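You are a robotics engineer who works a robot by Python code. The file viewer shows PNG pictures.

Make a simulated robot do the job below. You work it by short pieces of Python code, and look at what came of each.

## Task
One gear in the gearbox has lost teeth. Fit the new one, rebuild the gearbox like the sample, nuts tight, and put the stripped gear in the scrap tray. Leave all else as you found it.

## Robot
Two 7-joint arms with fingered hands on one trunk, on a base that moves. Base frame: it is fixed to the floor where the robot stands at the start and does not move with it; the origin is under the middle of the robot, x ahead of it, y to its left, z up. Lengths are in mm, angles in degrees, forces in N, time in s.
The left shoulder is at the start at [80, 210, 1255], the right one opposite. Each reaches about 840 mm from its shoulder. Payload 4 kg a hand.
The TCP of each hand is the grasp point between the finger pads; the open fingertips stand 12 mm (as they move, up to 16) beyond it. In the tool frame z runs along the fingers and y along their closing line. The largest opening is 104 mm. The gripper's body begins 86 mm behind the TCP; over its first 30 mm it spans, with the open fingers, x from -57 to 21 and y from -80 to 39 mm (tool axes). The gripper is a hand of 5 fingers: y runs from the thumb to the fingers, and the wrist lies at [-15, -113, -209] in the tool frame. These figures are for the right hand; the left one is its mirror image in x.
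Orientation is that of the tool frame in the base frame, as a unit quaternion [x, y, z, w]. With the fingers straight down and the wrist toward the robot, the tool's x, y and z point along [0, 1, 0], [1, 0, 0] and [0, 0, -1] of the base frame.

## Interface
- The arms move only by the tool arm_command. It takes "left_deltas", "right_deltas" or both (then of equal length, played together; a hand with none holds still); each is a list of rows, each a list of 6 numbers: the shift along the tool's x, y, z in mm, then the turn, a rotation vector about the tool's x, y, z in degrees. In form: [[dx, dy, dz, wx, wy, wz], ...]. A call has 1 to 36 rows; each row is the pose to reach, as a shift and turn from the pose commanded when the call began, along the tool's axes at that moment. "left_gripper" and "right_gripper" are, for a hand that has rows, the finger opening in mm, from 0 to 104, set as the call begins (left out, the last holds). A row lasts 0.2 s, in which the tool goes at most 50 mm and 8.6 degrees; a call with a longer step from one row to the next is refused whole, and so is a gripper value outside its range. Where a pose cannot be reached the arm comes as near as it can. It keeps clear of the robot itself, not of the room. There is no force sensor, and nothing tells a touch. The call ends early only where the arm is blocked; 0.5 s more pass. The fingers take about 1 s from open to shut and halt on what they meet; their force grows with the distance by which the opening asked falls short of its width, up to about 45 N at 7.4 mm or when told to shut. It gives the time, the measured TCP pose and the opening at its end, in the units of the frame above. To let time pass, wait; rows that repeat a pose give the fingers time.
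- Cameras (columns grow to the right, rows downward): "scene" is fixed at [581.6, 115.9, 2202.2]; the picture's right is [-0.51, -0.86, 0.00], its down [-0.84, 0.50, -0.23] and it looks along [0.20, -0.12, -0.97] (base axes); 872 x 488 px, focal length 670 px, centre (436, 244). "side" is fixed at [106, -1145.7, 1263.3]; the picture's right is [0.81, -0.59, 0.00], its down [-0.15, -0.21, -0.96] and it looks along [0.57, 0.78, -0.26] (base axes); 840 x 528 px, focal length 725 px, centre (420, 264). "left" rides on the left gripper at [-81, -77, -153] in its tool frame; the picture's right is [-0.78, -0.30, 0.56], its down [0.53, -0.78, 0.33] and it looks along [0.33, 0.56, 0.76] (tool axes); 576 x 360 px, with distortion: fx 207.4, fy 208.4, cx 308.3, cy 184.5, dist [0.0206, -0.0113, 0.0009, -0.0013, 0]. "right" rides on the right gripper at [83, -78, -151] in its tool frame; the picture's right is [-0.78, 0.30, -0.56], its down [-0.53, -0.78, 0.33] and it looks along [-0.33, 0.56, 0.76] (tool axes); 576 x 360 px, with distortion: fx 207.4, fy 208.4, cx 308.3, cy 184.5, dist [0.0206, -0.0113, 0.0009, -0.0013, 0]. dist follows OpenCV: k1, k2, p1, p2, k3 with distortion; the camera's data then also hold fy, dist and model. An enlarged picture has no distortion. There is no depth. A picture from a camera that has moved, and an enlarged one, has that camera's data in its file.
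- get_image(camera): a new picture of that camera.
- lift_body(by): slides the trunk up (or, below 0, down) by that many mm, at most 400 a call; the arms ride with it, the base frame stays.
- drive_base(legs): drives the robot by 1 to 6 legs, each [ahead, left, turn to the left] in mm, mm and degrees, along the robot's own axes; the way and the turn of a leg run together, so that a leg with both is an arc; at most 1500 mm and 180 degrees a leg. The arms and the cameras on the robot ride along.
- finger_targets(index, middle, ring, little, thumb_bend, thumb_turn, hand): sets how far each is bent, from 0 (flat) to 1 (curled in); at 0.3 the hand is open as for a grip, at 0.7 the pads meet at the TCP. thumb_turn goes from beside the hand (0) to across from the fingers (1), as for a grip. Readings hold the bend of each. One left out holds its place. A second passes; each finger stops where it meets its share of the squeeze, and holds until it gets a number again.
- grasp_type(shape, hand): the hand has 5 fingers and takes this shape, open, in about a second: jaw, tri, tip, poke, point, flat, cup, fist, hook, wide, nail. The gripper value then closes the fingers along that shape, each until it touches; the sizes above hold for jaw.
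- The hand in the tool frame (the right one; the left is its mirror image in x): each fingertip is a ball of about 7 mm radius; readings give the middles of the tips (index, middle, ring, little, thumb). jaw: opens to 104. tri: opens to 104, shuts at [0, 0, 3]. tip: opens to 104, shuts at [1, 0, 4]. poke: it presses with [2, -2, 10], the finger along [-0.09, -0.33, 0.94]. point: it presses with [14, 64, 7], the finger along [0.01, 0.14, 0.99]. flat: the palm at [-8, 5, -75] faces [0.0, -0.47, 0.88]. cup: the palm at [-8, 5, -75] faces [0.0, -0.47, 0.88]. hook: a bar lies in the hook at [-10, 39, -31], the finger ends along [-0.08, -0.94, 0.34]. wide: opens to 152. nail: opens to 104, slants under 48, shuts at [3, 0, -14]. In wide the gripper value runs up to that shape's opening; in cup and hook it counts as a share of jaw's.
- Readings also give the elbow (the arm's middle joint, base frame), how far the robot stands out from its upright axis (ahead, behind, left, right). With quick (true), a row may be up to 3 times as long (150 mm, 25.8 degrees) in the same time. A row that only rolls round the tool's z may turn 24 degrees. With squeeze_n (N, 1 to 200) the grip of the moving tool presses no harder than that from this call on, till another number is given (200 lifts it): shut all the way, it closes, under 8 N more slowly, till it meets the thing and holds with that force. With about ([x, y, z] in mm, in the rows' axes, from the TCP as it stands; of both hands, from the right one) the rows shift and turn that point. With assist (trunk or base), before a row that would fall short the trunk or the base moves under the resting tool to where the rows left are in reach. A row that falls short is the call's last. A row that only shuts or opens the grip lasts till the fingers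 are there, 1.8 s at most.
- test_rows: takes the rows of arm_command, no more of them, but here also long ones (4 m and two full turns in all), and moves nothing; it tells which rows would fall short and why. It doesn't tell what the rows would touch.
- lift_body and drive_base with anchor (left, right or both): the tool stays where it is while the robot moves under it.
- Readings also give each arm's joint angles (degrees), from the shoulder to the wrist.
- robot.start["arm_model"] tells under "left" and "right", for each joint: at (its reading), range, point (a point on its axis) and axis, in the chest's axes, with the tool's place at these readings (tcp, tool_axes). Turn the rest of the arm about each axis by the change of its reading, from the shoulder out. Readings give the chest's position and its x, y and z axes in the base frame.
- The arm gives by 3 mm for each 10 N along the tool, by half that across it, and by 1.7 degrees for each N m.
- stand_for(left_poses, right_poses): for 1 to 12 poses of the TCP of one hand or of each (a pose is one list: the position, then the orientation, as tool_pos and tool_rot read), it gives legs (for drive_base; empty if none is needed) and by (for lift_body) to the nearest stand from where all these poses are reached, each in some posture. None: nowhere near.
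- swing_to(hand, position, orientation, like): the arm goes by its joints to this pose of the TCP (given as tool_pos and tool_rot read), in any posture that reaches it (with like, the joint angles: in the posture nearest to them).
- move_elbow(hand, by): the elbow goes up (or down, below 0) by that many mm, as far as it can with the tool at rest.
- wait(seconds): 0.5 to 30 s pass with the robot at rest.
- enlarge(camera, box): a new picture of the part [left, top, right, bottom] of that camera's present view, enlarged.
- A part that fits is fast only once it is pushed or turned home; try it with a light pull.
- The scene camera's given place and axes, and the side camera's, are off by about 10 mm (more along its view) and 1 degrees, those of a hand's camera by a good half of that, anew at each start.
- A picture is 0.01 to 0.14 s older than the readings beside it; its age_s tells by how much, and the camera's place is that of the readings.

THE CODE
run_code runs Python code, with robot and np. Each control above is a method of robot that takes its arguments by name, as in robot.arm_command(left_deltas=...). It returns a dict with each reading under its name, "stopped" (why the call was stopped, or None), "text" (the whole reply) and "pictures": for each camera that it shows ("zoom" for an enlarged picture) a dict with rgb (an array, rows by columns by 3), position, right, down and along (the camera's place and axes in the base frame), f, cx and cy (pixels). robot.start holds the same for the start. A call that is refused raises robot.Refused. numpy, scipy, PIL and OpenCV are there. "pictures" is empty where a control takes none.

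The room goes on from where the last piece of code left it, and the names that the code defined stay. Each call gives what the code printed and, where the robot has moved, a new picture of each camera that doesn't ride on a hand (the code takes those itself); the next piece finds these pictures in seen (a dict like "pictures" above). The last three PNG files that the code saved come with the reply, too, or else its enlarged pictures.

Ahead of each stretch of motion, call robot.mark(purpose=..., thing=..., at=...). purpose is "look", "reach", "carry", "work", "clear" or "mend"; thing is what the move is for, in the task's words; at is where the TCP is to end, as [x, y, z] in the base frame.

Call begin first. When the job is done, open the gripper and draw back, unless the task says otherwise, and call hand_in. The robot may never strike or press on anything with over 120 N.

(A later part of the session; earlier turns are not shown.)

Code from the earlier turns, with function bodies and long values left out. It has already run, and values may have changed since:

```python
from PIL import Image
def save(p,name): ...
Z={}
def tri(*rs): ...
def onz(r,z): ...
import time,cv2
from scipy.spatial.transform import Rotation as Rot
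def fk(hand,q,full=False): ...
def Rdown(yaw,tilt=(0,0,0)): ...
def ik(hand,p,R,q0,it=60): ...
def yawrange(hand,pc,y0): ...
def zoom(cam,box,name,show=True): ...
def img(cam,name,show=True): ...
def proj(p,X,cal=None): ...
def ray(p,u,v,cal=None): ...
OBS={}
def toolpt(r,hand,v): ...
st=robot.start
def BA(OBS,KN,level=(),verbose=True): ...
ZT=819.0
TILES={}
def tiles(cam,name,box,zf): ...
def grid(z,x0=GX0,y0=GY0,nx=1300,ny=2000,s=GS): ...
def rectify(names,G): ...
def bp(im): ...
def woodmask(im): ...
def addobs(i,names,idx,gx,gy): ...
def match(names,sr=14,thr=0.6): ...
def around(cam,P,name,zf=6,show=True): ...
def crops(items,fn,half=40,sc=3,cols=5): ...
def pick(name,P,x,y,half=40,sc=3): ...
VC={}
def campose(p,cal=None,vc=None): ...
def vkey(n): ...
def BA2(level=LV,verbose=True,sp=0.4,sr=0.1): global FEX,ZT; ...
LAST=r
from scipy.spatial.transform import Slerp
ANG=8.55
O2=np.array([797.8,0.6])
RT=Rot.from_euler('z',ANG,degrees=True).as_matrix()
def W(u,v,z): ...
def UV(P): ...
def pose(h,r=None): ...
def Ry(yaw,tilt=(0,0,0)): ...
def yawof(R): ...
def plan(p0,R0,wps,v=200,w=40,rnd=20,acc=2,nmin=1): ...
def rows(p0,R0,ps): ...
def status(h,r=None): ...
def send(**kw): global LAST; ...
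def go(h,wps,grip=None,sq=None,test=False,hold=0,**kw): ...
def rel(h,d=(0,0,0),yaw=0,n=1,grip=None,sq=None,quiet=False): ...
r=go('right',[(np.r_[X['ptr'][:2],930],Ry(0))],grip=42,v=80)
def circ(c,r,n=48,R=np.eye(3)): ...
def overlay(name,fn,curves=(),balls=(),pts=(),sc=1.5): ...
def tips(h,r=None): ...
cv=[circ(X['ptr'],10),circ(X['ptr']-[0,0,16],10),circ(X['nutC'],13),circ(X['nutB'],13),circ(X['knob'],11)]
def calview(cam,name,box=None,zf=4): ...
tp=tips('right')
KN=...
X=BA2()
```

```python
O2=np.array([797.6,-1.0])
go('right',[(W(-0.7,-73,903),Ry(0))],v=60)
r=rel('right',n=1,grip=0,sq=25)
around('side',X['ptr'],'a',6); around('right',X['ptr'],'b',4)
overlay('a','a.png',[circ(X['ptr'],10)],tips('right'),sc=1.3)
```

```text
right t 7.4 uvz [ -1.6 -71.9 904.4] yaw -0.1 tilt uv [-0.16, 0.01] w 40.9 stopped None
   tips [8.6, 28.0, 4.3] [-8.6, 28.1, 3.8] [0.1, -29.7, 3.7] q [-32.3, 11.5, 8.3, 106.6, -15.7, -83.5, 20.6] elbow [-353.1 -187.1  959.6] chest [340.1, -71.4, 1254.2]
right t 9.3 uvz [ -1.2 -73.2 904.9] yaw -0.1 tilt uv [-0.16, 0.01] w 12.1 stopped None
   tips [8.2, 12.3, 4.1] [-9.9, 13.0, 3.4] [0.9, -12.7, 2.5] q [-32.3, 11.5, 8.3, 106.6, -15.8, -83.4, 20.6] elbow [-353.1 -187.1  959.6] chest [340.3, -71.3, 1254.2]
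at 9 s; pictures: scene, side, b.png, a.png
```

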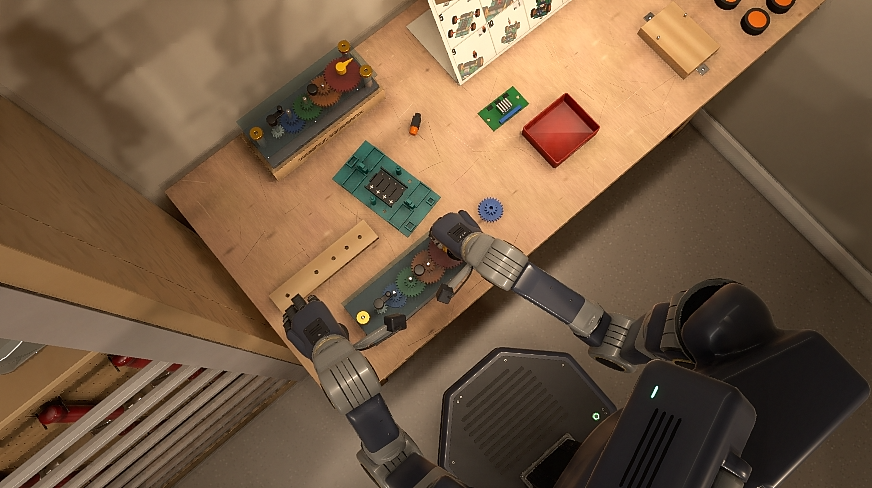

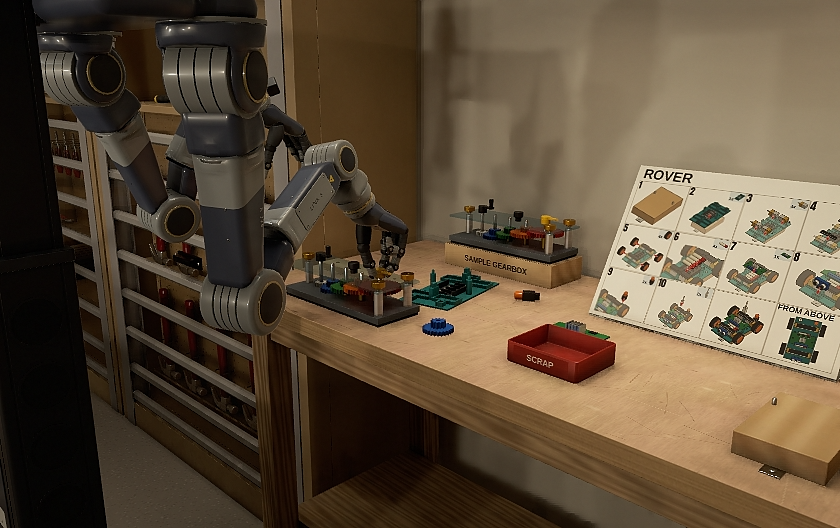

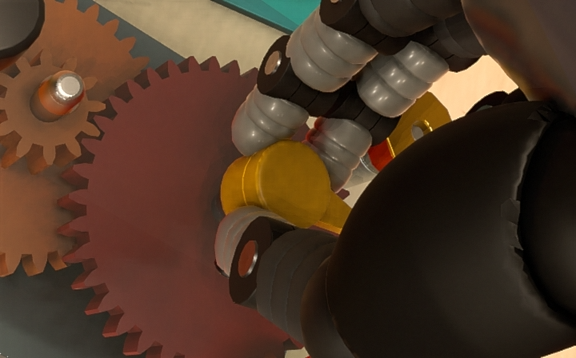

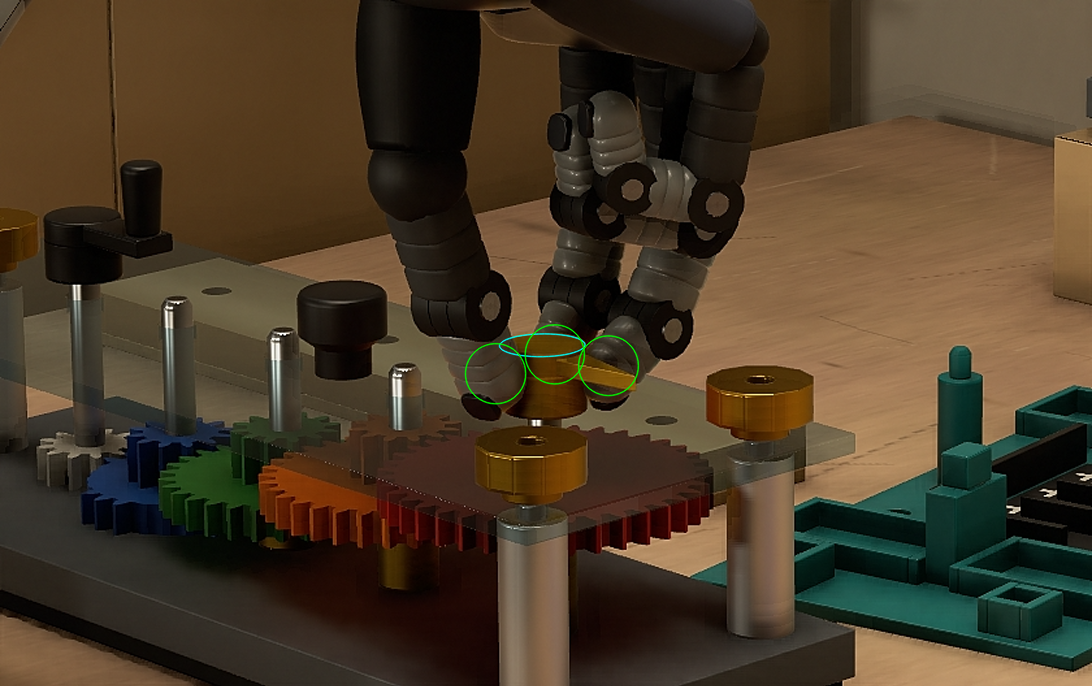

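```python
print(robot.get_image(camera='right').keys())
robot.mark(purpose='work',thing='pointer',at=W(0,-73,912).tolist())
r=rel('right',(0,0,7),n=3)
around('side',X['ptr'],'a',6); around('right',X['ptr'],'b',4)
overlay('a','a.png',[circ(X['ptr'],10),circ(X['nutB'],13)],tips('right'),sc=1.3)
```

```text
dict_keys(['stopped', 'text', 'taken', 'pictures'])
right t 10.4 uvz [ -2.7 -73.  910.6] yaw -0.1 tilt uv [-0.16, 0.01] w 12.5 stopped None
   tips [8.2, 12.3, 4.1] [-9.9, 13.0, 3.4] [0.0, -12.7, 1.9] q [-32.4, 12.0, 8.2, 107.2, -15.9, -84.6, 20.4] elbow [-352.4 -183.9  955.4] chest [340.5, -70.4, 1254.2]
at 10 s; pictures: scene, side, b.png, a.png
```

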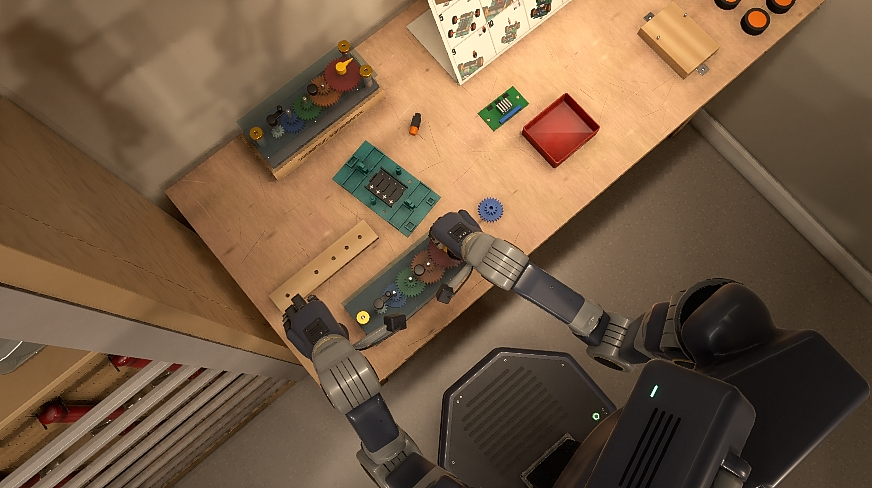

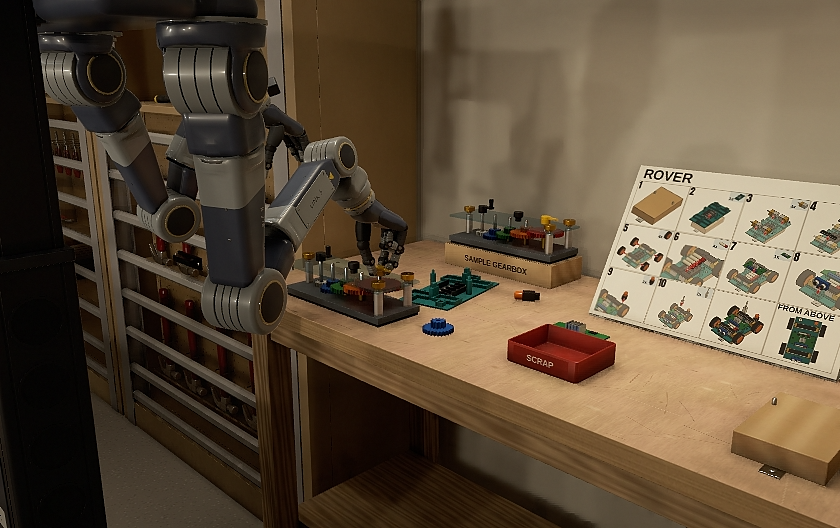

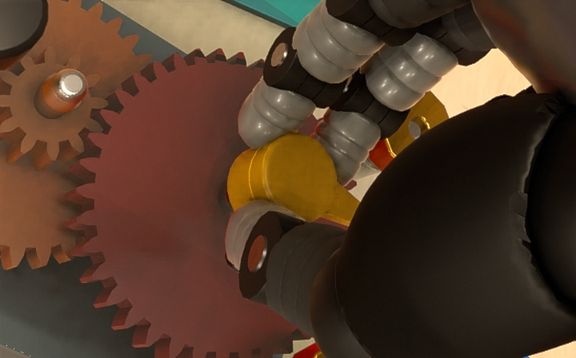

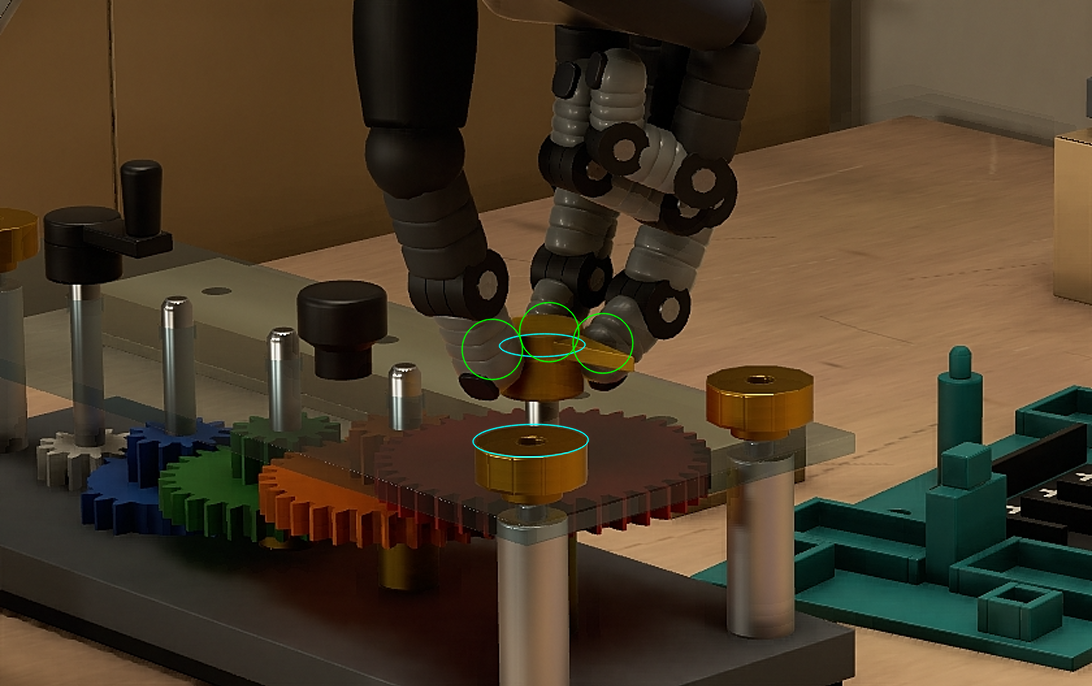

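```python
robot.mark(purpose='work',thing='pointer',at=W(0,-73,920).tolist())
r=rel('right',(1.2,0,9),n=4)
around('side',X['ptr']-[0,0,20],'a',8); around('right',X['ptr'],'b',4)
overlay('a','a.png',[circ(X['ptr'],10),circ(X['nutB'],13)],tips('right'),sc=1.3)
```

```text
right t 11.7 uvz [  0.3 -71.6 920.9] yaw -0.1 tilt uv [-0.16, 0.01] w 10.8 stopped None
   tips [8.6, 9.7, 2.6] [-8.8, 12.7, 3.5] [-0.3, -12.7, 2.8] q [-32.2, 13.6, 8.2, 107.8, -15.9, -86.6, 19.6] elbow [-341.6 -182.7  956.8] chest [340.8, -70.6, 1254.9]
at 12 s; pictures: scene, side, b.png, a.png
```

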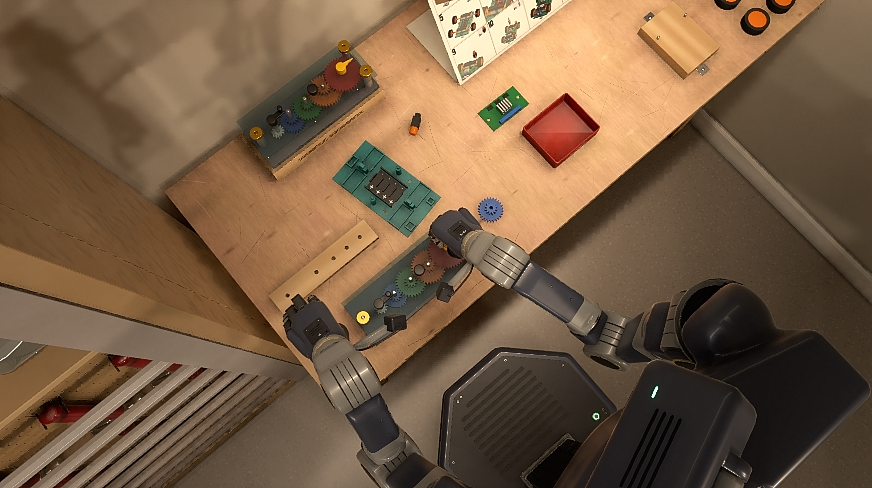

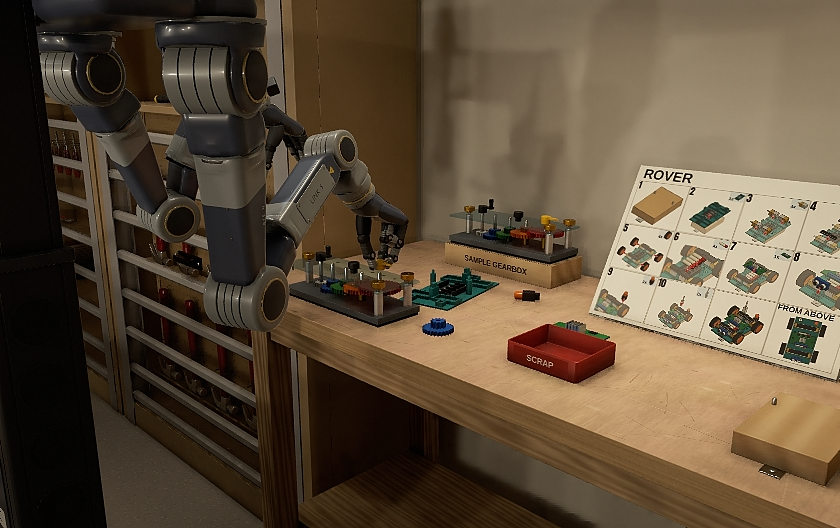

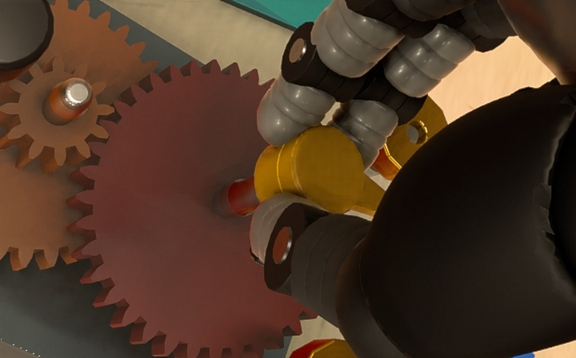

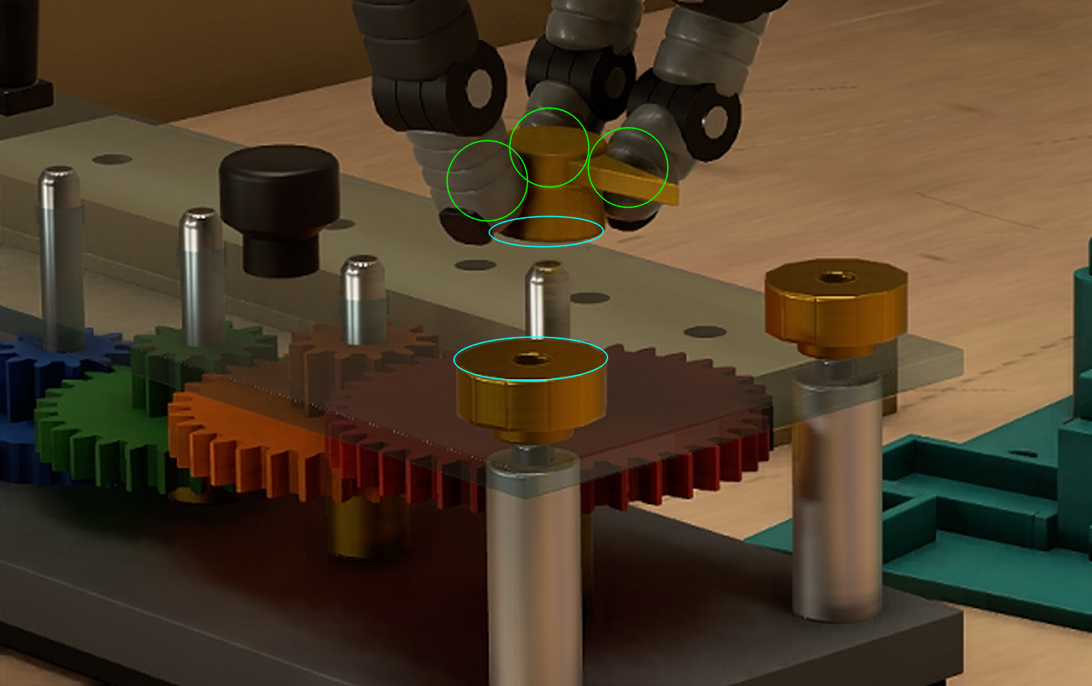

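```python
calview('right','R7'); X=BA2(verbose=False,sp=0.7,sr=0.07)
for n,r_ in (('R7_0',LAST),):
    p,R=pose('right',r_); print('cam in tool',R.T@(np.array(Z[n]['position'])-p))
Z['SDp']=dict(Z['a'])
x=onz(ray('SDp',548/1.3,264/1.3),901); print(UV(x))
o,d=ray('SDp',548/1.3,264/1.3)
def onaxis(r,P):
    o,d=r; t=((P[:2]-o[:2])@d[:2])/(d[:2]@d[:2]); x=o+t*d; return x[2],np.cross(np.r_[d[:2],0]/np.linalg.norm(d[:2]),np.r_[x[:2]-P[:2],0])[2]
print('out shaft top',onaxis((o,d),X['ptr']))
```

```text
R7_0 79 [0.4 0.4] [0.4 0.4]
R5 93 mm med 0.04 [-0.43, 0.99, -0.75, 0.02, 0.0, 0.03]
L5 174 mm med 0.05 [-0.16, -0.22, -0.34, 0.05, 0.01, 0.01]
L0 146 mm med 0.1 [0.17, 0.25, 0.26, -0.05, 0.01, -0.01]
R6 85 mm med 0.04 [0.11, -0.25, -0.8, 0.05, -0.02, -0.05]
R7 79 mm med 0.04 [-0.13, -0.01, 0.19, -0.02, -0.01, 0.03]
side 239 mm med 0.04 
R0 99 mm med 0.04 [-0.06, -0.2, 0.54, -0.02, 0.07, -0.01]
ZT 818.83 +- 0.48
scene [8.44, 5.14, 3.89, -0.4, 0.68, 1.03] +- [1.26, 1.39, 2.2, 0.06, 0.05, 0.1]
side [2.89, 1.54, 3.53, 0.11, 0.38, 0.03] +- [2.33, 0.44, 2.28, 0.01, 0.1, 0.03]
left [-0.17, 2.33, 6.06, -0.25, 0.62, 0.1] +- [0.88, 0.72, 0.93, 0.08, 0.07, 0.1]
right [10.79, -1.27, 3.43, 0.1, -0.19, 0.1] +- [0.41, 0.42, 0.69, 0.07, 0.05, 0.09]
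cam in tool [  84.1  -80.7 -150.1]
[ -0.3 -73.8 901. ]
out shaft top (np.float64(900.7985162047785), np.float64(-0.2330527090634604))
at 12 s; pictures: 149_zoom.png, 150_zoom.png, 151_zoom.png
```

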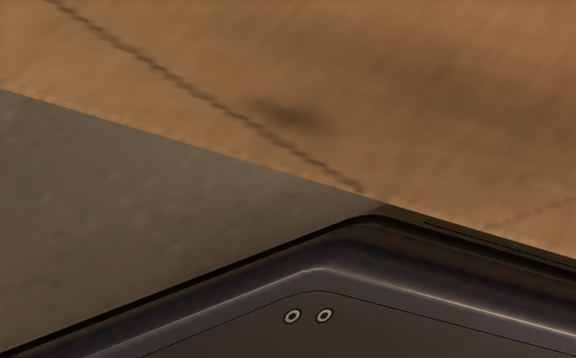

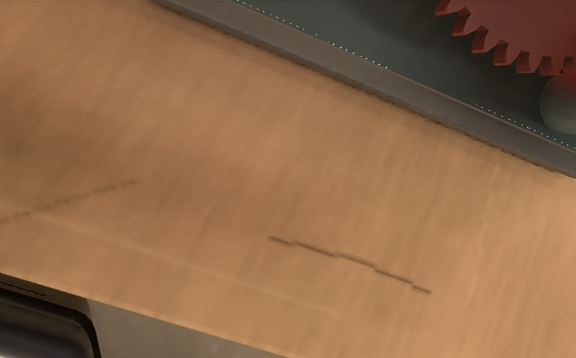

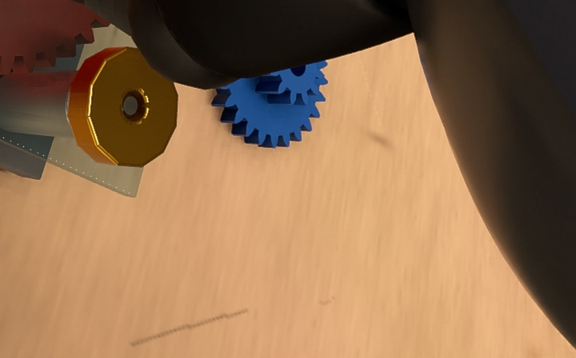

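```python
CMD={'right':(W(-0.2,-72.55,920.15),pose('right')[1]),'left':pose('left')}
LOG=[]
def send(free=True,**kw):
    global LAST
    r=robot.arm_command(**kw); LAST=r
    for h in ('left','right'):
        if h+'_deltas' not in kw: continue
        d=np.array(kw[h+'_deltas'][-1],float); p,R=CMD[h]; p=p+R@d[:3]; R=R@Rot.from_rotvec(np.radians(d[3:])).as_matrix()
        pm,Rm=pose(h,r); e=pm-p; er=Rot.from_matrix(Rm@R.T).as_rotvec()
        LOG.append((h,r['time_s'],p,pm)); r[h+'_err']=(e@RT,np.degrees(er)@RT)
        if r['stopped'] or np.linalg.norm(e)>12: print('!!',r['stopped'],r['text'][:400]); p,R=pm,Rm
        elif free: p=p+0.25*e; R=Rot.from_rotvec(0.5*er).as_matrix()@R
        CMD[h]=(p,R)
    return r
def status(h,r=None):
    r=r or LAST; p,R=pose(h,r); ft=r[h+'_fingertips']; e=r.get(h+'_err',(0,0))
    print(h,'t',r['time_s'],'cmd',UV(CMD[h][0]),round(yawof(CMD[h][1]),1),'err',e[0],e[1],'w',r[h+'_gripper_width'],'stopped',r['stopped'])
    print('   tips',ft[0],ft[1],ft[4],'q',r[h+'_joint angles'],'elbow',UV(r[h+'_elbow']),'chestz',r['chest position'][2])
def go(h,wps,grip=None,sq=None,test=False,hold=0,free=True,**kw):
    p0,R0=CMD[h]; rw=rows(p0,R0,plan(p0,R0,wps,**kw)); rw+= [rw[-1]]*hold
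    if test: print(len(rw),robot.test_rows(**{h+'_deltas':rw})['text']); return
    a={h+'_deltas':rw}
    if grip is not None: a[h+'_gripper']=grip
    if sq is not None: a['squeeze_n']=sq
    r=send(free=free,**a); status(h); return r
def rel(h,d=(0,0,0),yaw=0,n=1,grip=None,sq=None,quiet=False):
    p0,R0=CMD[h]; dl=R0.T@(RT@np.array(d,float)); ax=R0.T@np.array([0,0,1.])
    rw=[np.r_[dl*k/n,ax*yaw*k/n].round(3).tolist() for k in range(1,n+1)]
    a={h+'_deltas':rw}
    if grip is not None: a[h+'_gripper']=grip
    if sq is not None: a['squeeze_n']=sq
    r=send(free=False,**a)
    if not quiet: status(h)
    return r
SP={'ptr':(85,-200)}
robot.mark(purpose='carry',thing='pointer',at=W(85,-200,833).tolist())
go('right',[(W(0,-73,940),Ry(0),120),(W(70,-185,925),Ry(0)),(W(85,-200,865),Ry(0),150),(W(85,-200,833.5),Ry(0),70)],v=200)
around('side',W(85,-200,835),'a',8); around('right',W(85,-200,830),'b',4)
overlay('a','a.png',[circ(W(85,-200,ZT),10)],tips('right'),sc=1.0)
```

```text
right t 14.0 cmd [  85.3 -200.3  833.6] 0.2 err [ 1.2 -1.   0.2] [-0.1 -0.2  0.4] w 12.0 stopped None
   tips [8.4, 10.9, 3.9] [-8.8, 12.7, 3.5] [0.6, -12.4, 2.0] q [-13.4, 16.8, 17.7, 86.0, -1.7, -64.7, -5.4] elbow [-319.5 -193.8  964. ] chestz 1254.9
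at 14 s; pictures: scene, side, b.png, a.png
```

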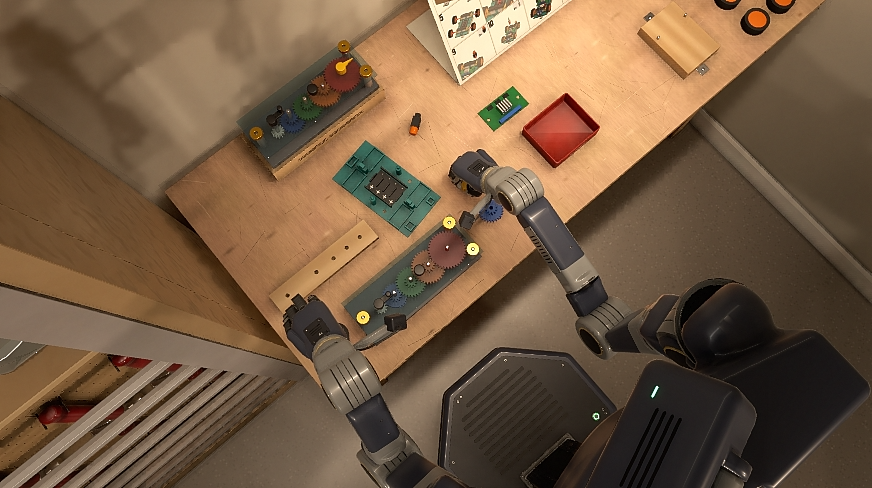

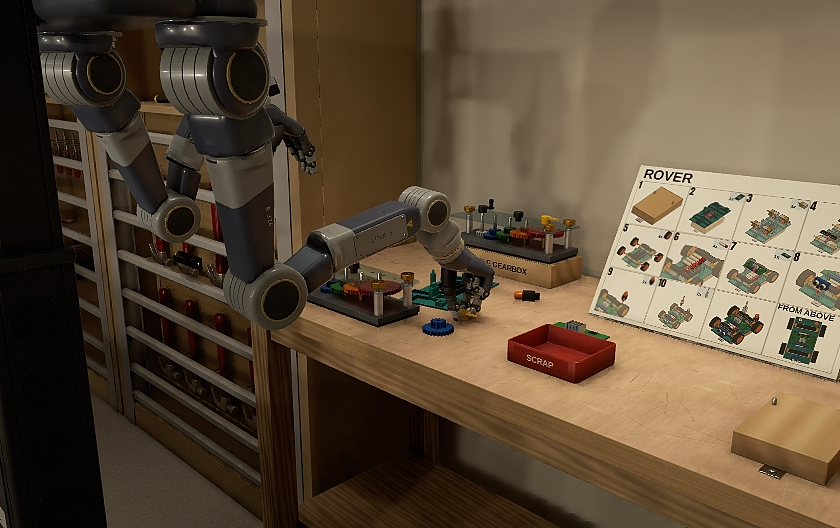

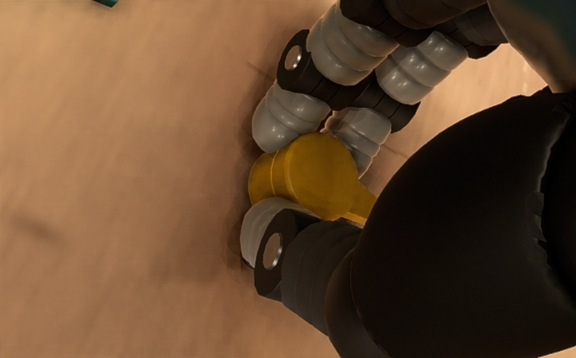

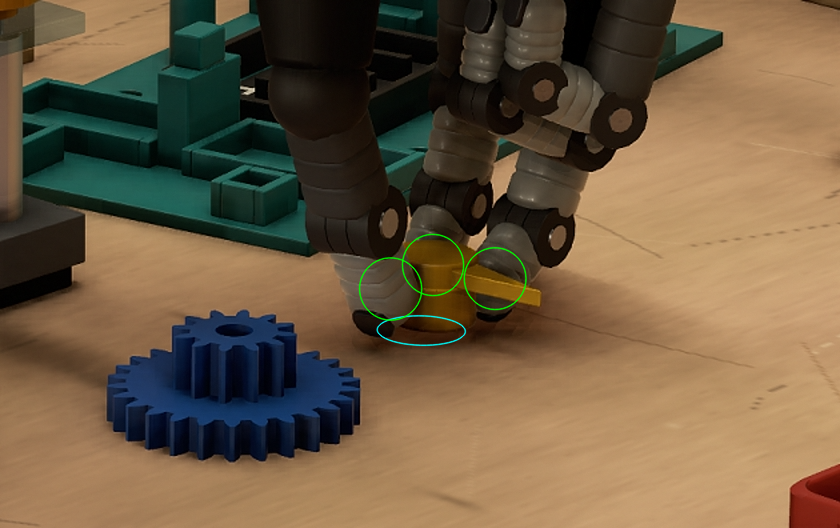

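```python
robot.mark(purpose='clear',thing='pointer',at=W(85,-200,880).tolist())
rel('right',grip=40,quiet=True)
robot.mark(purpose='reach',thing='nut',at=W(36,-109,899).tolist())
go('right',[(W(85,-200,885),Ry(-5),150),(W(55,-140,935),Ry(-45)),(W(36,-109,922),Ry(-70))],v=200,w=38)
calview('right','R8')
around('side',W(36,-109,900),'a',6); around('right',X['nutC'],'b',3); Z['R8b']=dict(Z['b']);Z['R8b']['view']='R8'
cv=[circ(X['nutC'],13),circ(X['nutB'],13),circ(X['knob'],11),circ(X['shO'],2.5)]
overlay('a','a.png',cv,tips('right'),sc=1); overlay('b','b.png',cv,tips('right'),sc=2)
```

```text
right t 18.6 cmd [  35.6 -108.9  922.5] -70.0 err [-1.7  0.5  1.9] [-0.2 -0.5 -0.1] w 40.6 stopped None
   tips [8.8, 26.6, 3.9] [-8.8, 27.2, 4.2] [-0.2, -27.9, 3.5] q [-39.5, 34.6, 14.9, 79.7, -49.2, -109.9, 78.3] elbow [-269.1 -112.5  997.2] chestz 1254.2
R8_0 119 [1.4 1. ] [0.3 0.4]
at 19 s; pictures: scene, side, a.png, b.png
```

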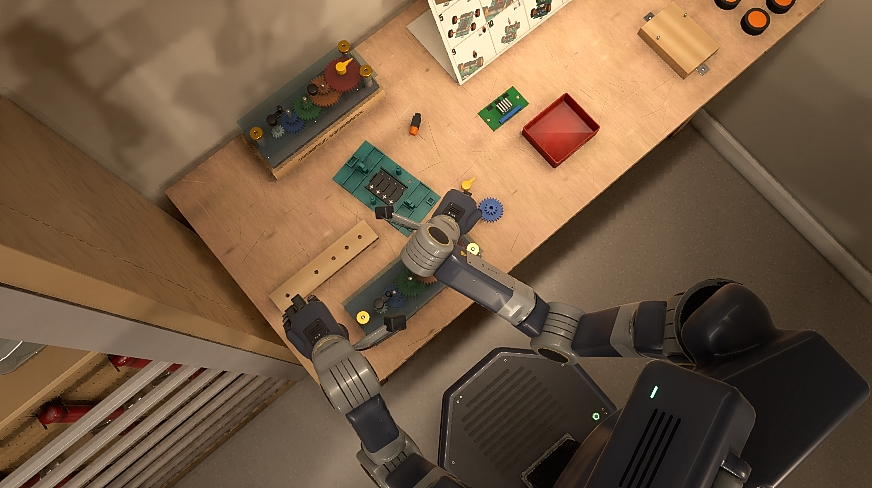

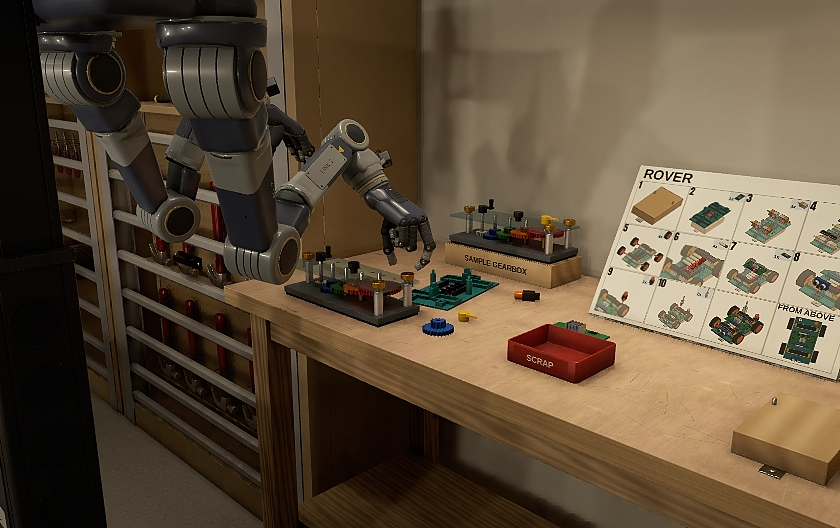

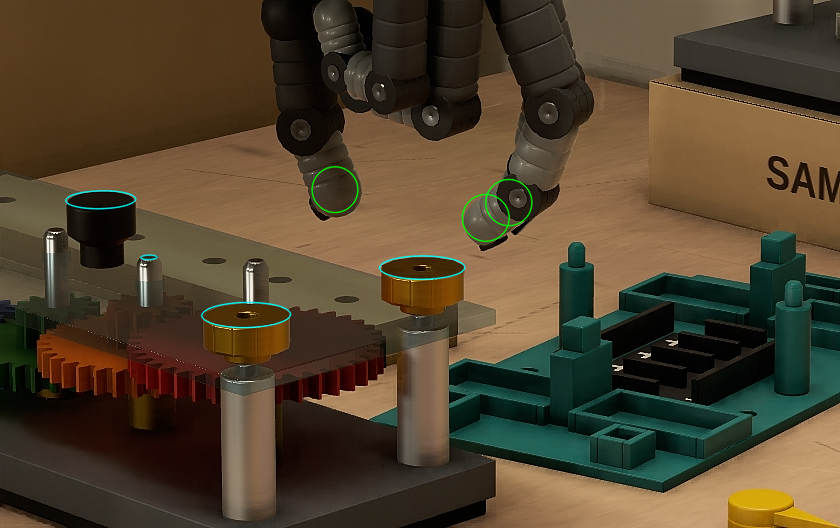

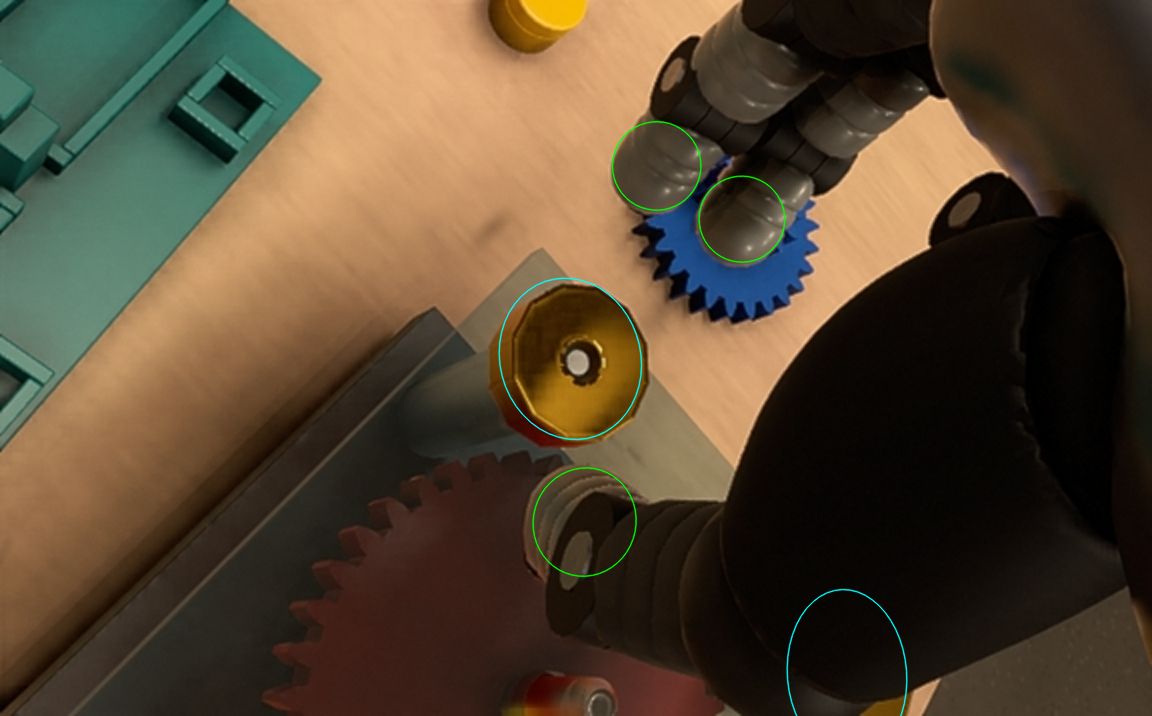

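```python
OBS['nutC'].append(('R8b',581/2,361/2))
X=BA2(verbose=False,sp=0.7,sr=0.07)
for k in ('nutA','crank','shB','shG','shO','knob','ptr','nutB','nutC'): print(k,UV(X[k]))
def camintool(n,r,h='right'):
    p,R=pose(h,r); return R.T@(np.array(Z[n]['position'])-p), np.round(Rot.from_matrix(R.T@Z[n]['_R']).as_rotvec(degrees=True),2).tolist()
print(camintool('R8_0',LAST),camintool('R8b',LAST),camintool('r2',st))
p=img('right','_t',False); campose(p); print(camintool('_t',LAST))
print(np.array(Z['R5_0']['position'])-[835.9,-110.3,963.5],np.array(Z['R6_0']['position'])-[810.2,-71.3,928.4])
Image.fromarray(np.zeros((8,8,3),np.uint8)).save('a.png')
```

```text
R5 93 mm med 0.04 [-0.62, 0.65, -0.71, 0.05, 0.01, 0.02]
L5 174 mm med 0.05 [-0.26, -0.31, -0.33, 0.04, 0.01, 0.01]
L0 146 mm med 0.1 [0.29, 0.33, 0.25, -0.05, 0.01, -0.01]
R6 85 mm med 0.04 [-0.04, -0.58, -0.75, 0.07, -0.01, -0.06]
R7 79 mm med 0.04 [-0.27, -0.33, 0.25, -0.01, 0.0, 0.02]
side 239 mm med 0.04 
R0 99 mm med 0.04 [-0.05, -0.32, 0.56, 0.0, 0.08, -0.02]
R8 119 mm med 0.04 [1.3, 0.56, -0.59, -0.04, 0.07, 0.01]
ZT 819.1 +- 0.5
scene [8.72, 5.48, 4.47, -0.39, 0.68, 1.06] +- [1.23, 1.33, 2.25, 0.05, 0.05, 0.1]
side [1.84, 1.4, 3.87, 0.11, 0.42, 0.04] +- [2.35, 0.46, 2.28, 0.01, 0.1, 0.03]
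left [-0.09, 2.29, 6.0, -0.23, 0.63, 0.13] +- [0.91, 0.74, 0.94, 0.08, 0.07, 0.1]
right [10.65, -1.39, 3.32, 0.08, -0.15, 0.12] +- [0.43, 0.41, 0.67, 0.07, 0.05, 0.09]
nutA [ -0.6 142.6 898.8]
crank [ -0.1 102.4 907. ]
shB [ -0.3  64.7 891.9]
shG [ -0.3  22.8 891.9]
shO [ -0.3 -23.1 892. ]
knob [ -0.3  -0.3 906.3]
ptr [ -0.3 -73.2 907. ]
nutB [ -36.2 -109.1  898.7]
nutC [  35.8 -109.   898.7]
(array([  83.9,  -79.5, -150.4]), [-38.57, 38.46, 143.63]) (array([  83.9,  -79.5, -150.4]), [-38.57, 38.46, 143.63]) (array([  85.8,  -79.3, -149.9]), [-38.65, 38.6, 143.53])
(array([  83.9,  -79.5, -150.4]), [-38.57, 38.46, 143.63])
[-89.5  72.3 150.8] [-91.1  73.3 152.2]
at 19 s; pictures: a.png
```

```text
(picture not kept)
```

```python
go('right',[(W(35.8,-109,899),Ry(-70))],v=60)
rel('right',grip=0,sq=30)
around('side',W(36,-109,895),'a',9); Z['n0']=dict(Z['a'])
overlay('a','a.png',[circ(X['nutC'],13)],tips('right'),sc=1)
def turnrows(deg,step=20):
    n=int(np.ceil(abs(deg)/step))+1; wt=np.ones(n); wt[0]=wt[-1]=0.5
    return [[0,0,0,0,0,-float(a)] for a in np.cumsum(wt)/wt.sum()*deg]
print(robot.test_rows(right_deltas=turnrows(179))['text'])
```

```text
right t 19.5 cmd [  36.1 -108.9  899.2] -70.0 err [1.1 0.3 0.9] [0.1 0.  0.1] w 40.6 stopped None
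   tips [8.8, 26.6, 3.9] [-8.8, 27.2, 4.2] [-0.2, -27.9, 3.5] q [-39.5, 33.1, 15.6, 77.3, -47.7, -107.0, 80.7] elbow [-274.8 -113.8  994.9] chestz 1254.2
right t 21.4 cmd [  36.1 -108.9  899.2] -70.0 err [ 0.4 -0.   0.2] [0.1 0.  0. ] w 16.1 stopped None
   tips [9.4, 14.0, 4.1] [-9.1, 15.6, 3.9] [-0.4, -16.8, 1.6] q [-39.5, 33.1, 15.5, 77.4, -47.8, -107.0, 80.7] elbow [-274.8 -113.8  994.9] chestz 1254.2
every row is in reach
right fingertips at the last pose, as now bent (base frame): [[835.0, -95.0, 895.0], [850.0, -86.0, 895.0], [874.0, -98.0, 960.0], [885.0, -94.0, 965.0], [857.0, -118.0, 897.0]]
at 21 s; pictures: scene, side, a.png
```

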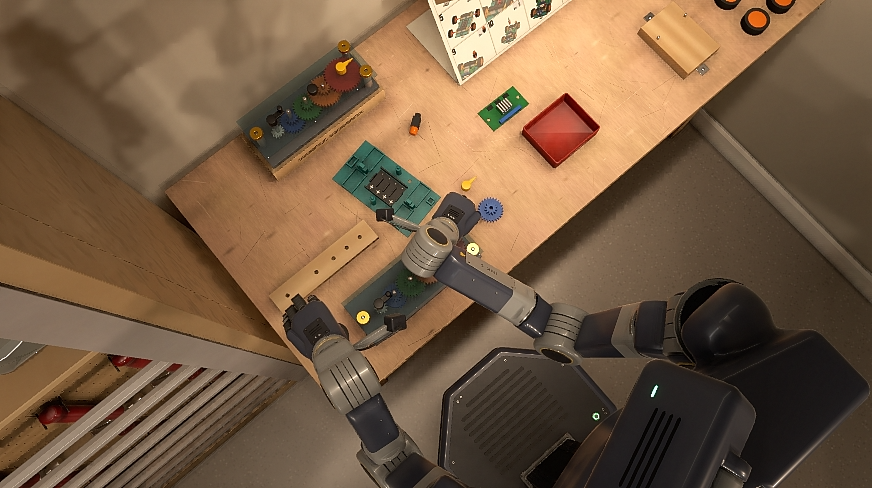

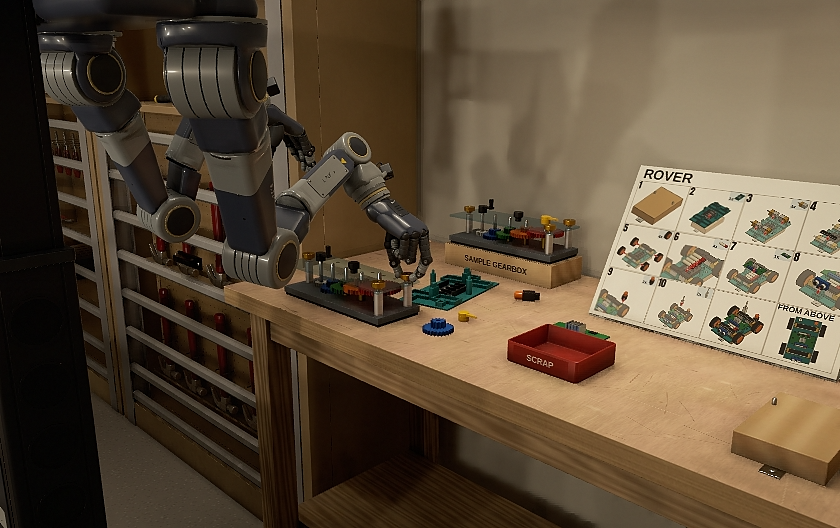

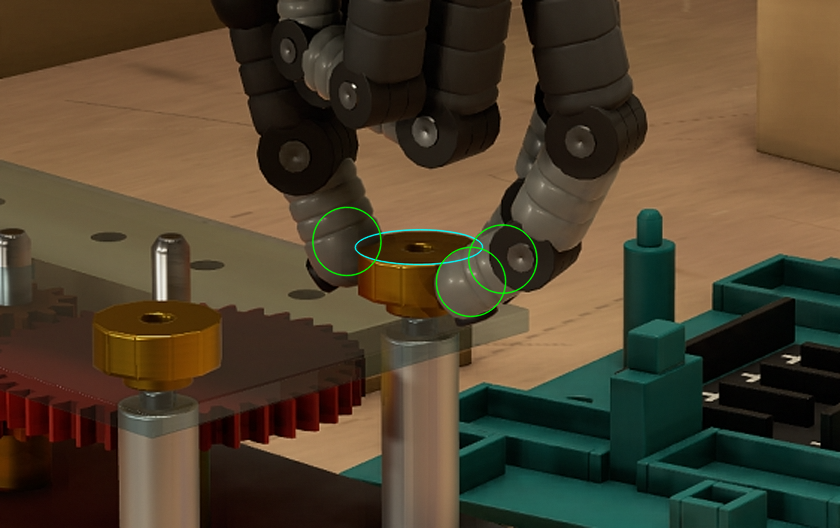

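```python
robot.mark(purpose='work',thing='nut',at=W(36,-109,899).tolist())
send(free=False,right_deltas=turnrows(180,14)); status('right')
calview('right','R9')
around('side',W(36,-109,895),'a',9); Z['n1']=dict(Z['a']); around('right',X['nutC'],'b',3); Z['R9b']=dict(Z['b']);Z['R9b']['view']='R9'
cv=[circ(X['nutC'],13),circ(X['nutB'],13),circ(X['knob'],11),circ(X['shO'],2.5)]
overlay('a','a.png',cv,tips('right'),sc=1); overlay('b','b.png',cv,tips('right'),sc=2)
```

```text
right t 24.7 cmd [  36.1 -108.9  899.2] 110.0 err [-3.  -1.8  0.5] [ 0.5 -0.3  0. ] w 15.1 stopped None
   tips [9.1, 11.2, 3.4] [-7.7, 16.4, 3.8] [-0.7, -16.3, 1.7] q [-3.0, 41.5, 5.6, 62.7, 34.5, -114.2, -99.4] elbow [-203.4 -201.1 1017. ] chestz 1254.8
R9_0 2 [-2.3  1.4] [0.1 0.3]
at 25 s; pictures: scene, side, a.png, b.png
```

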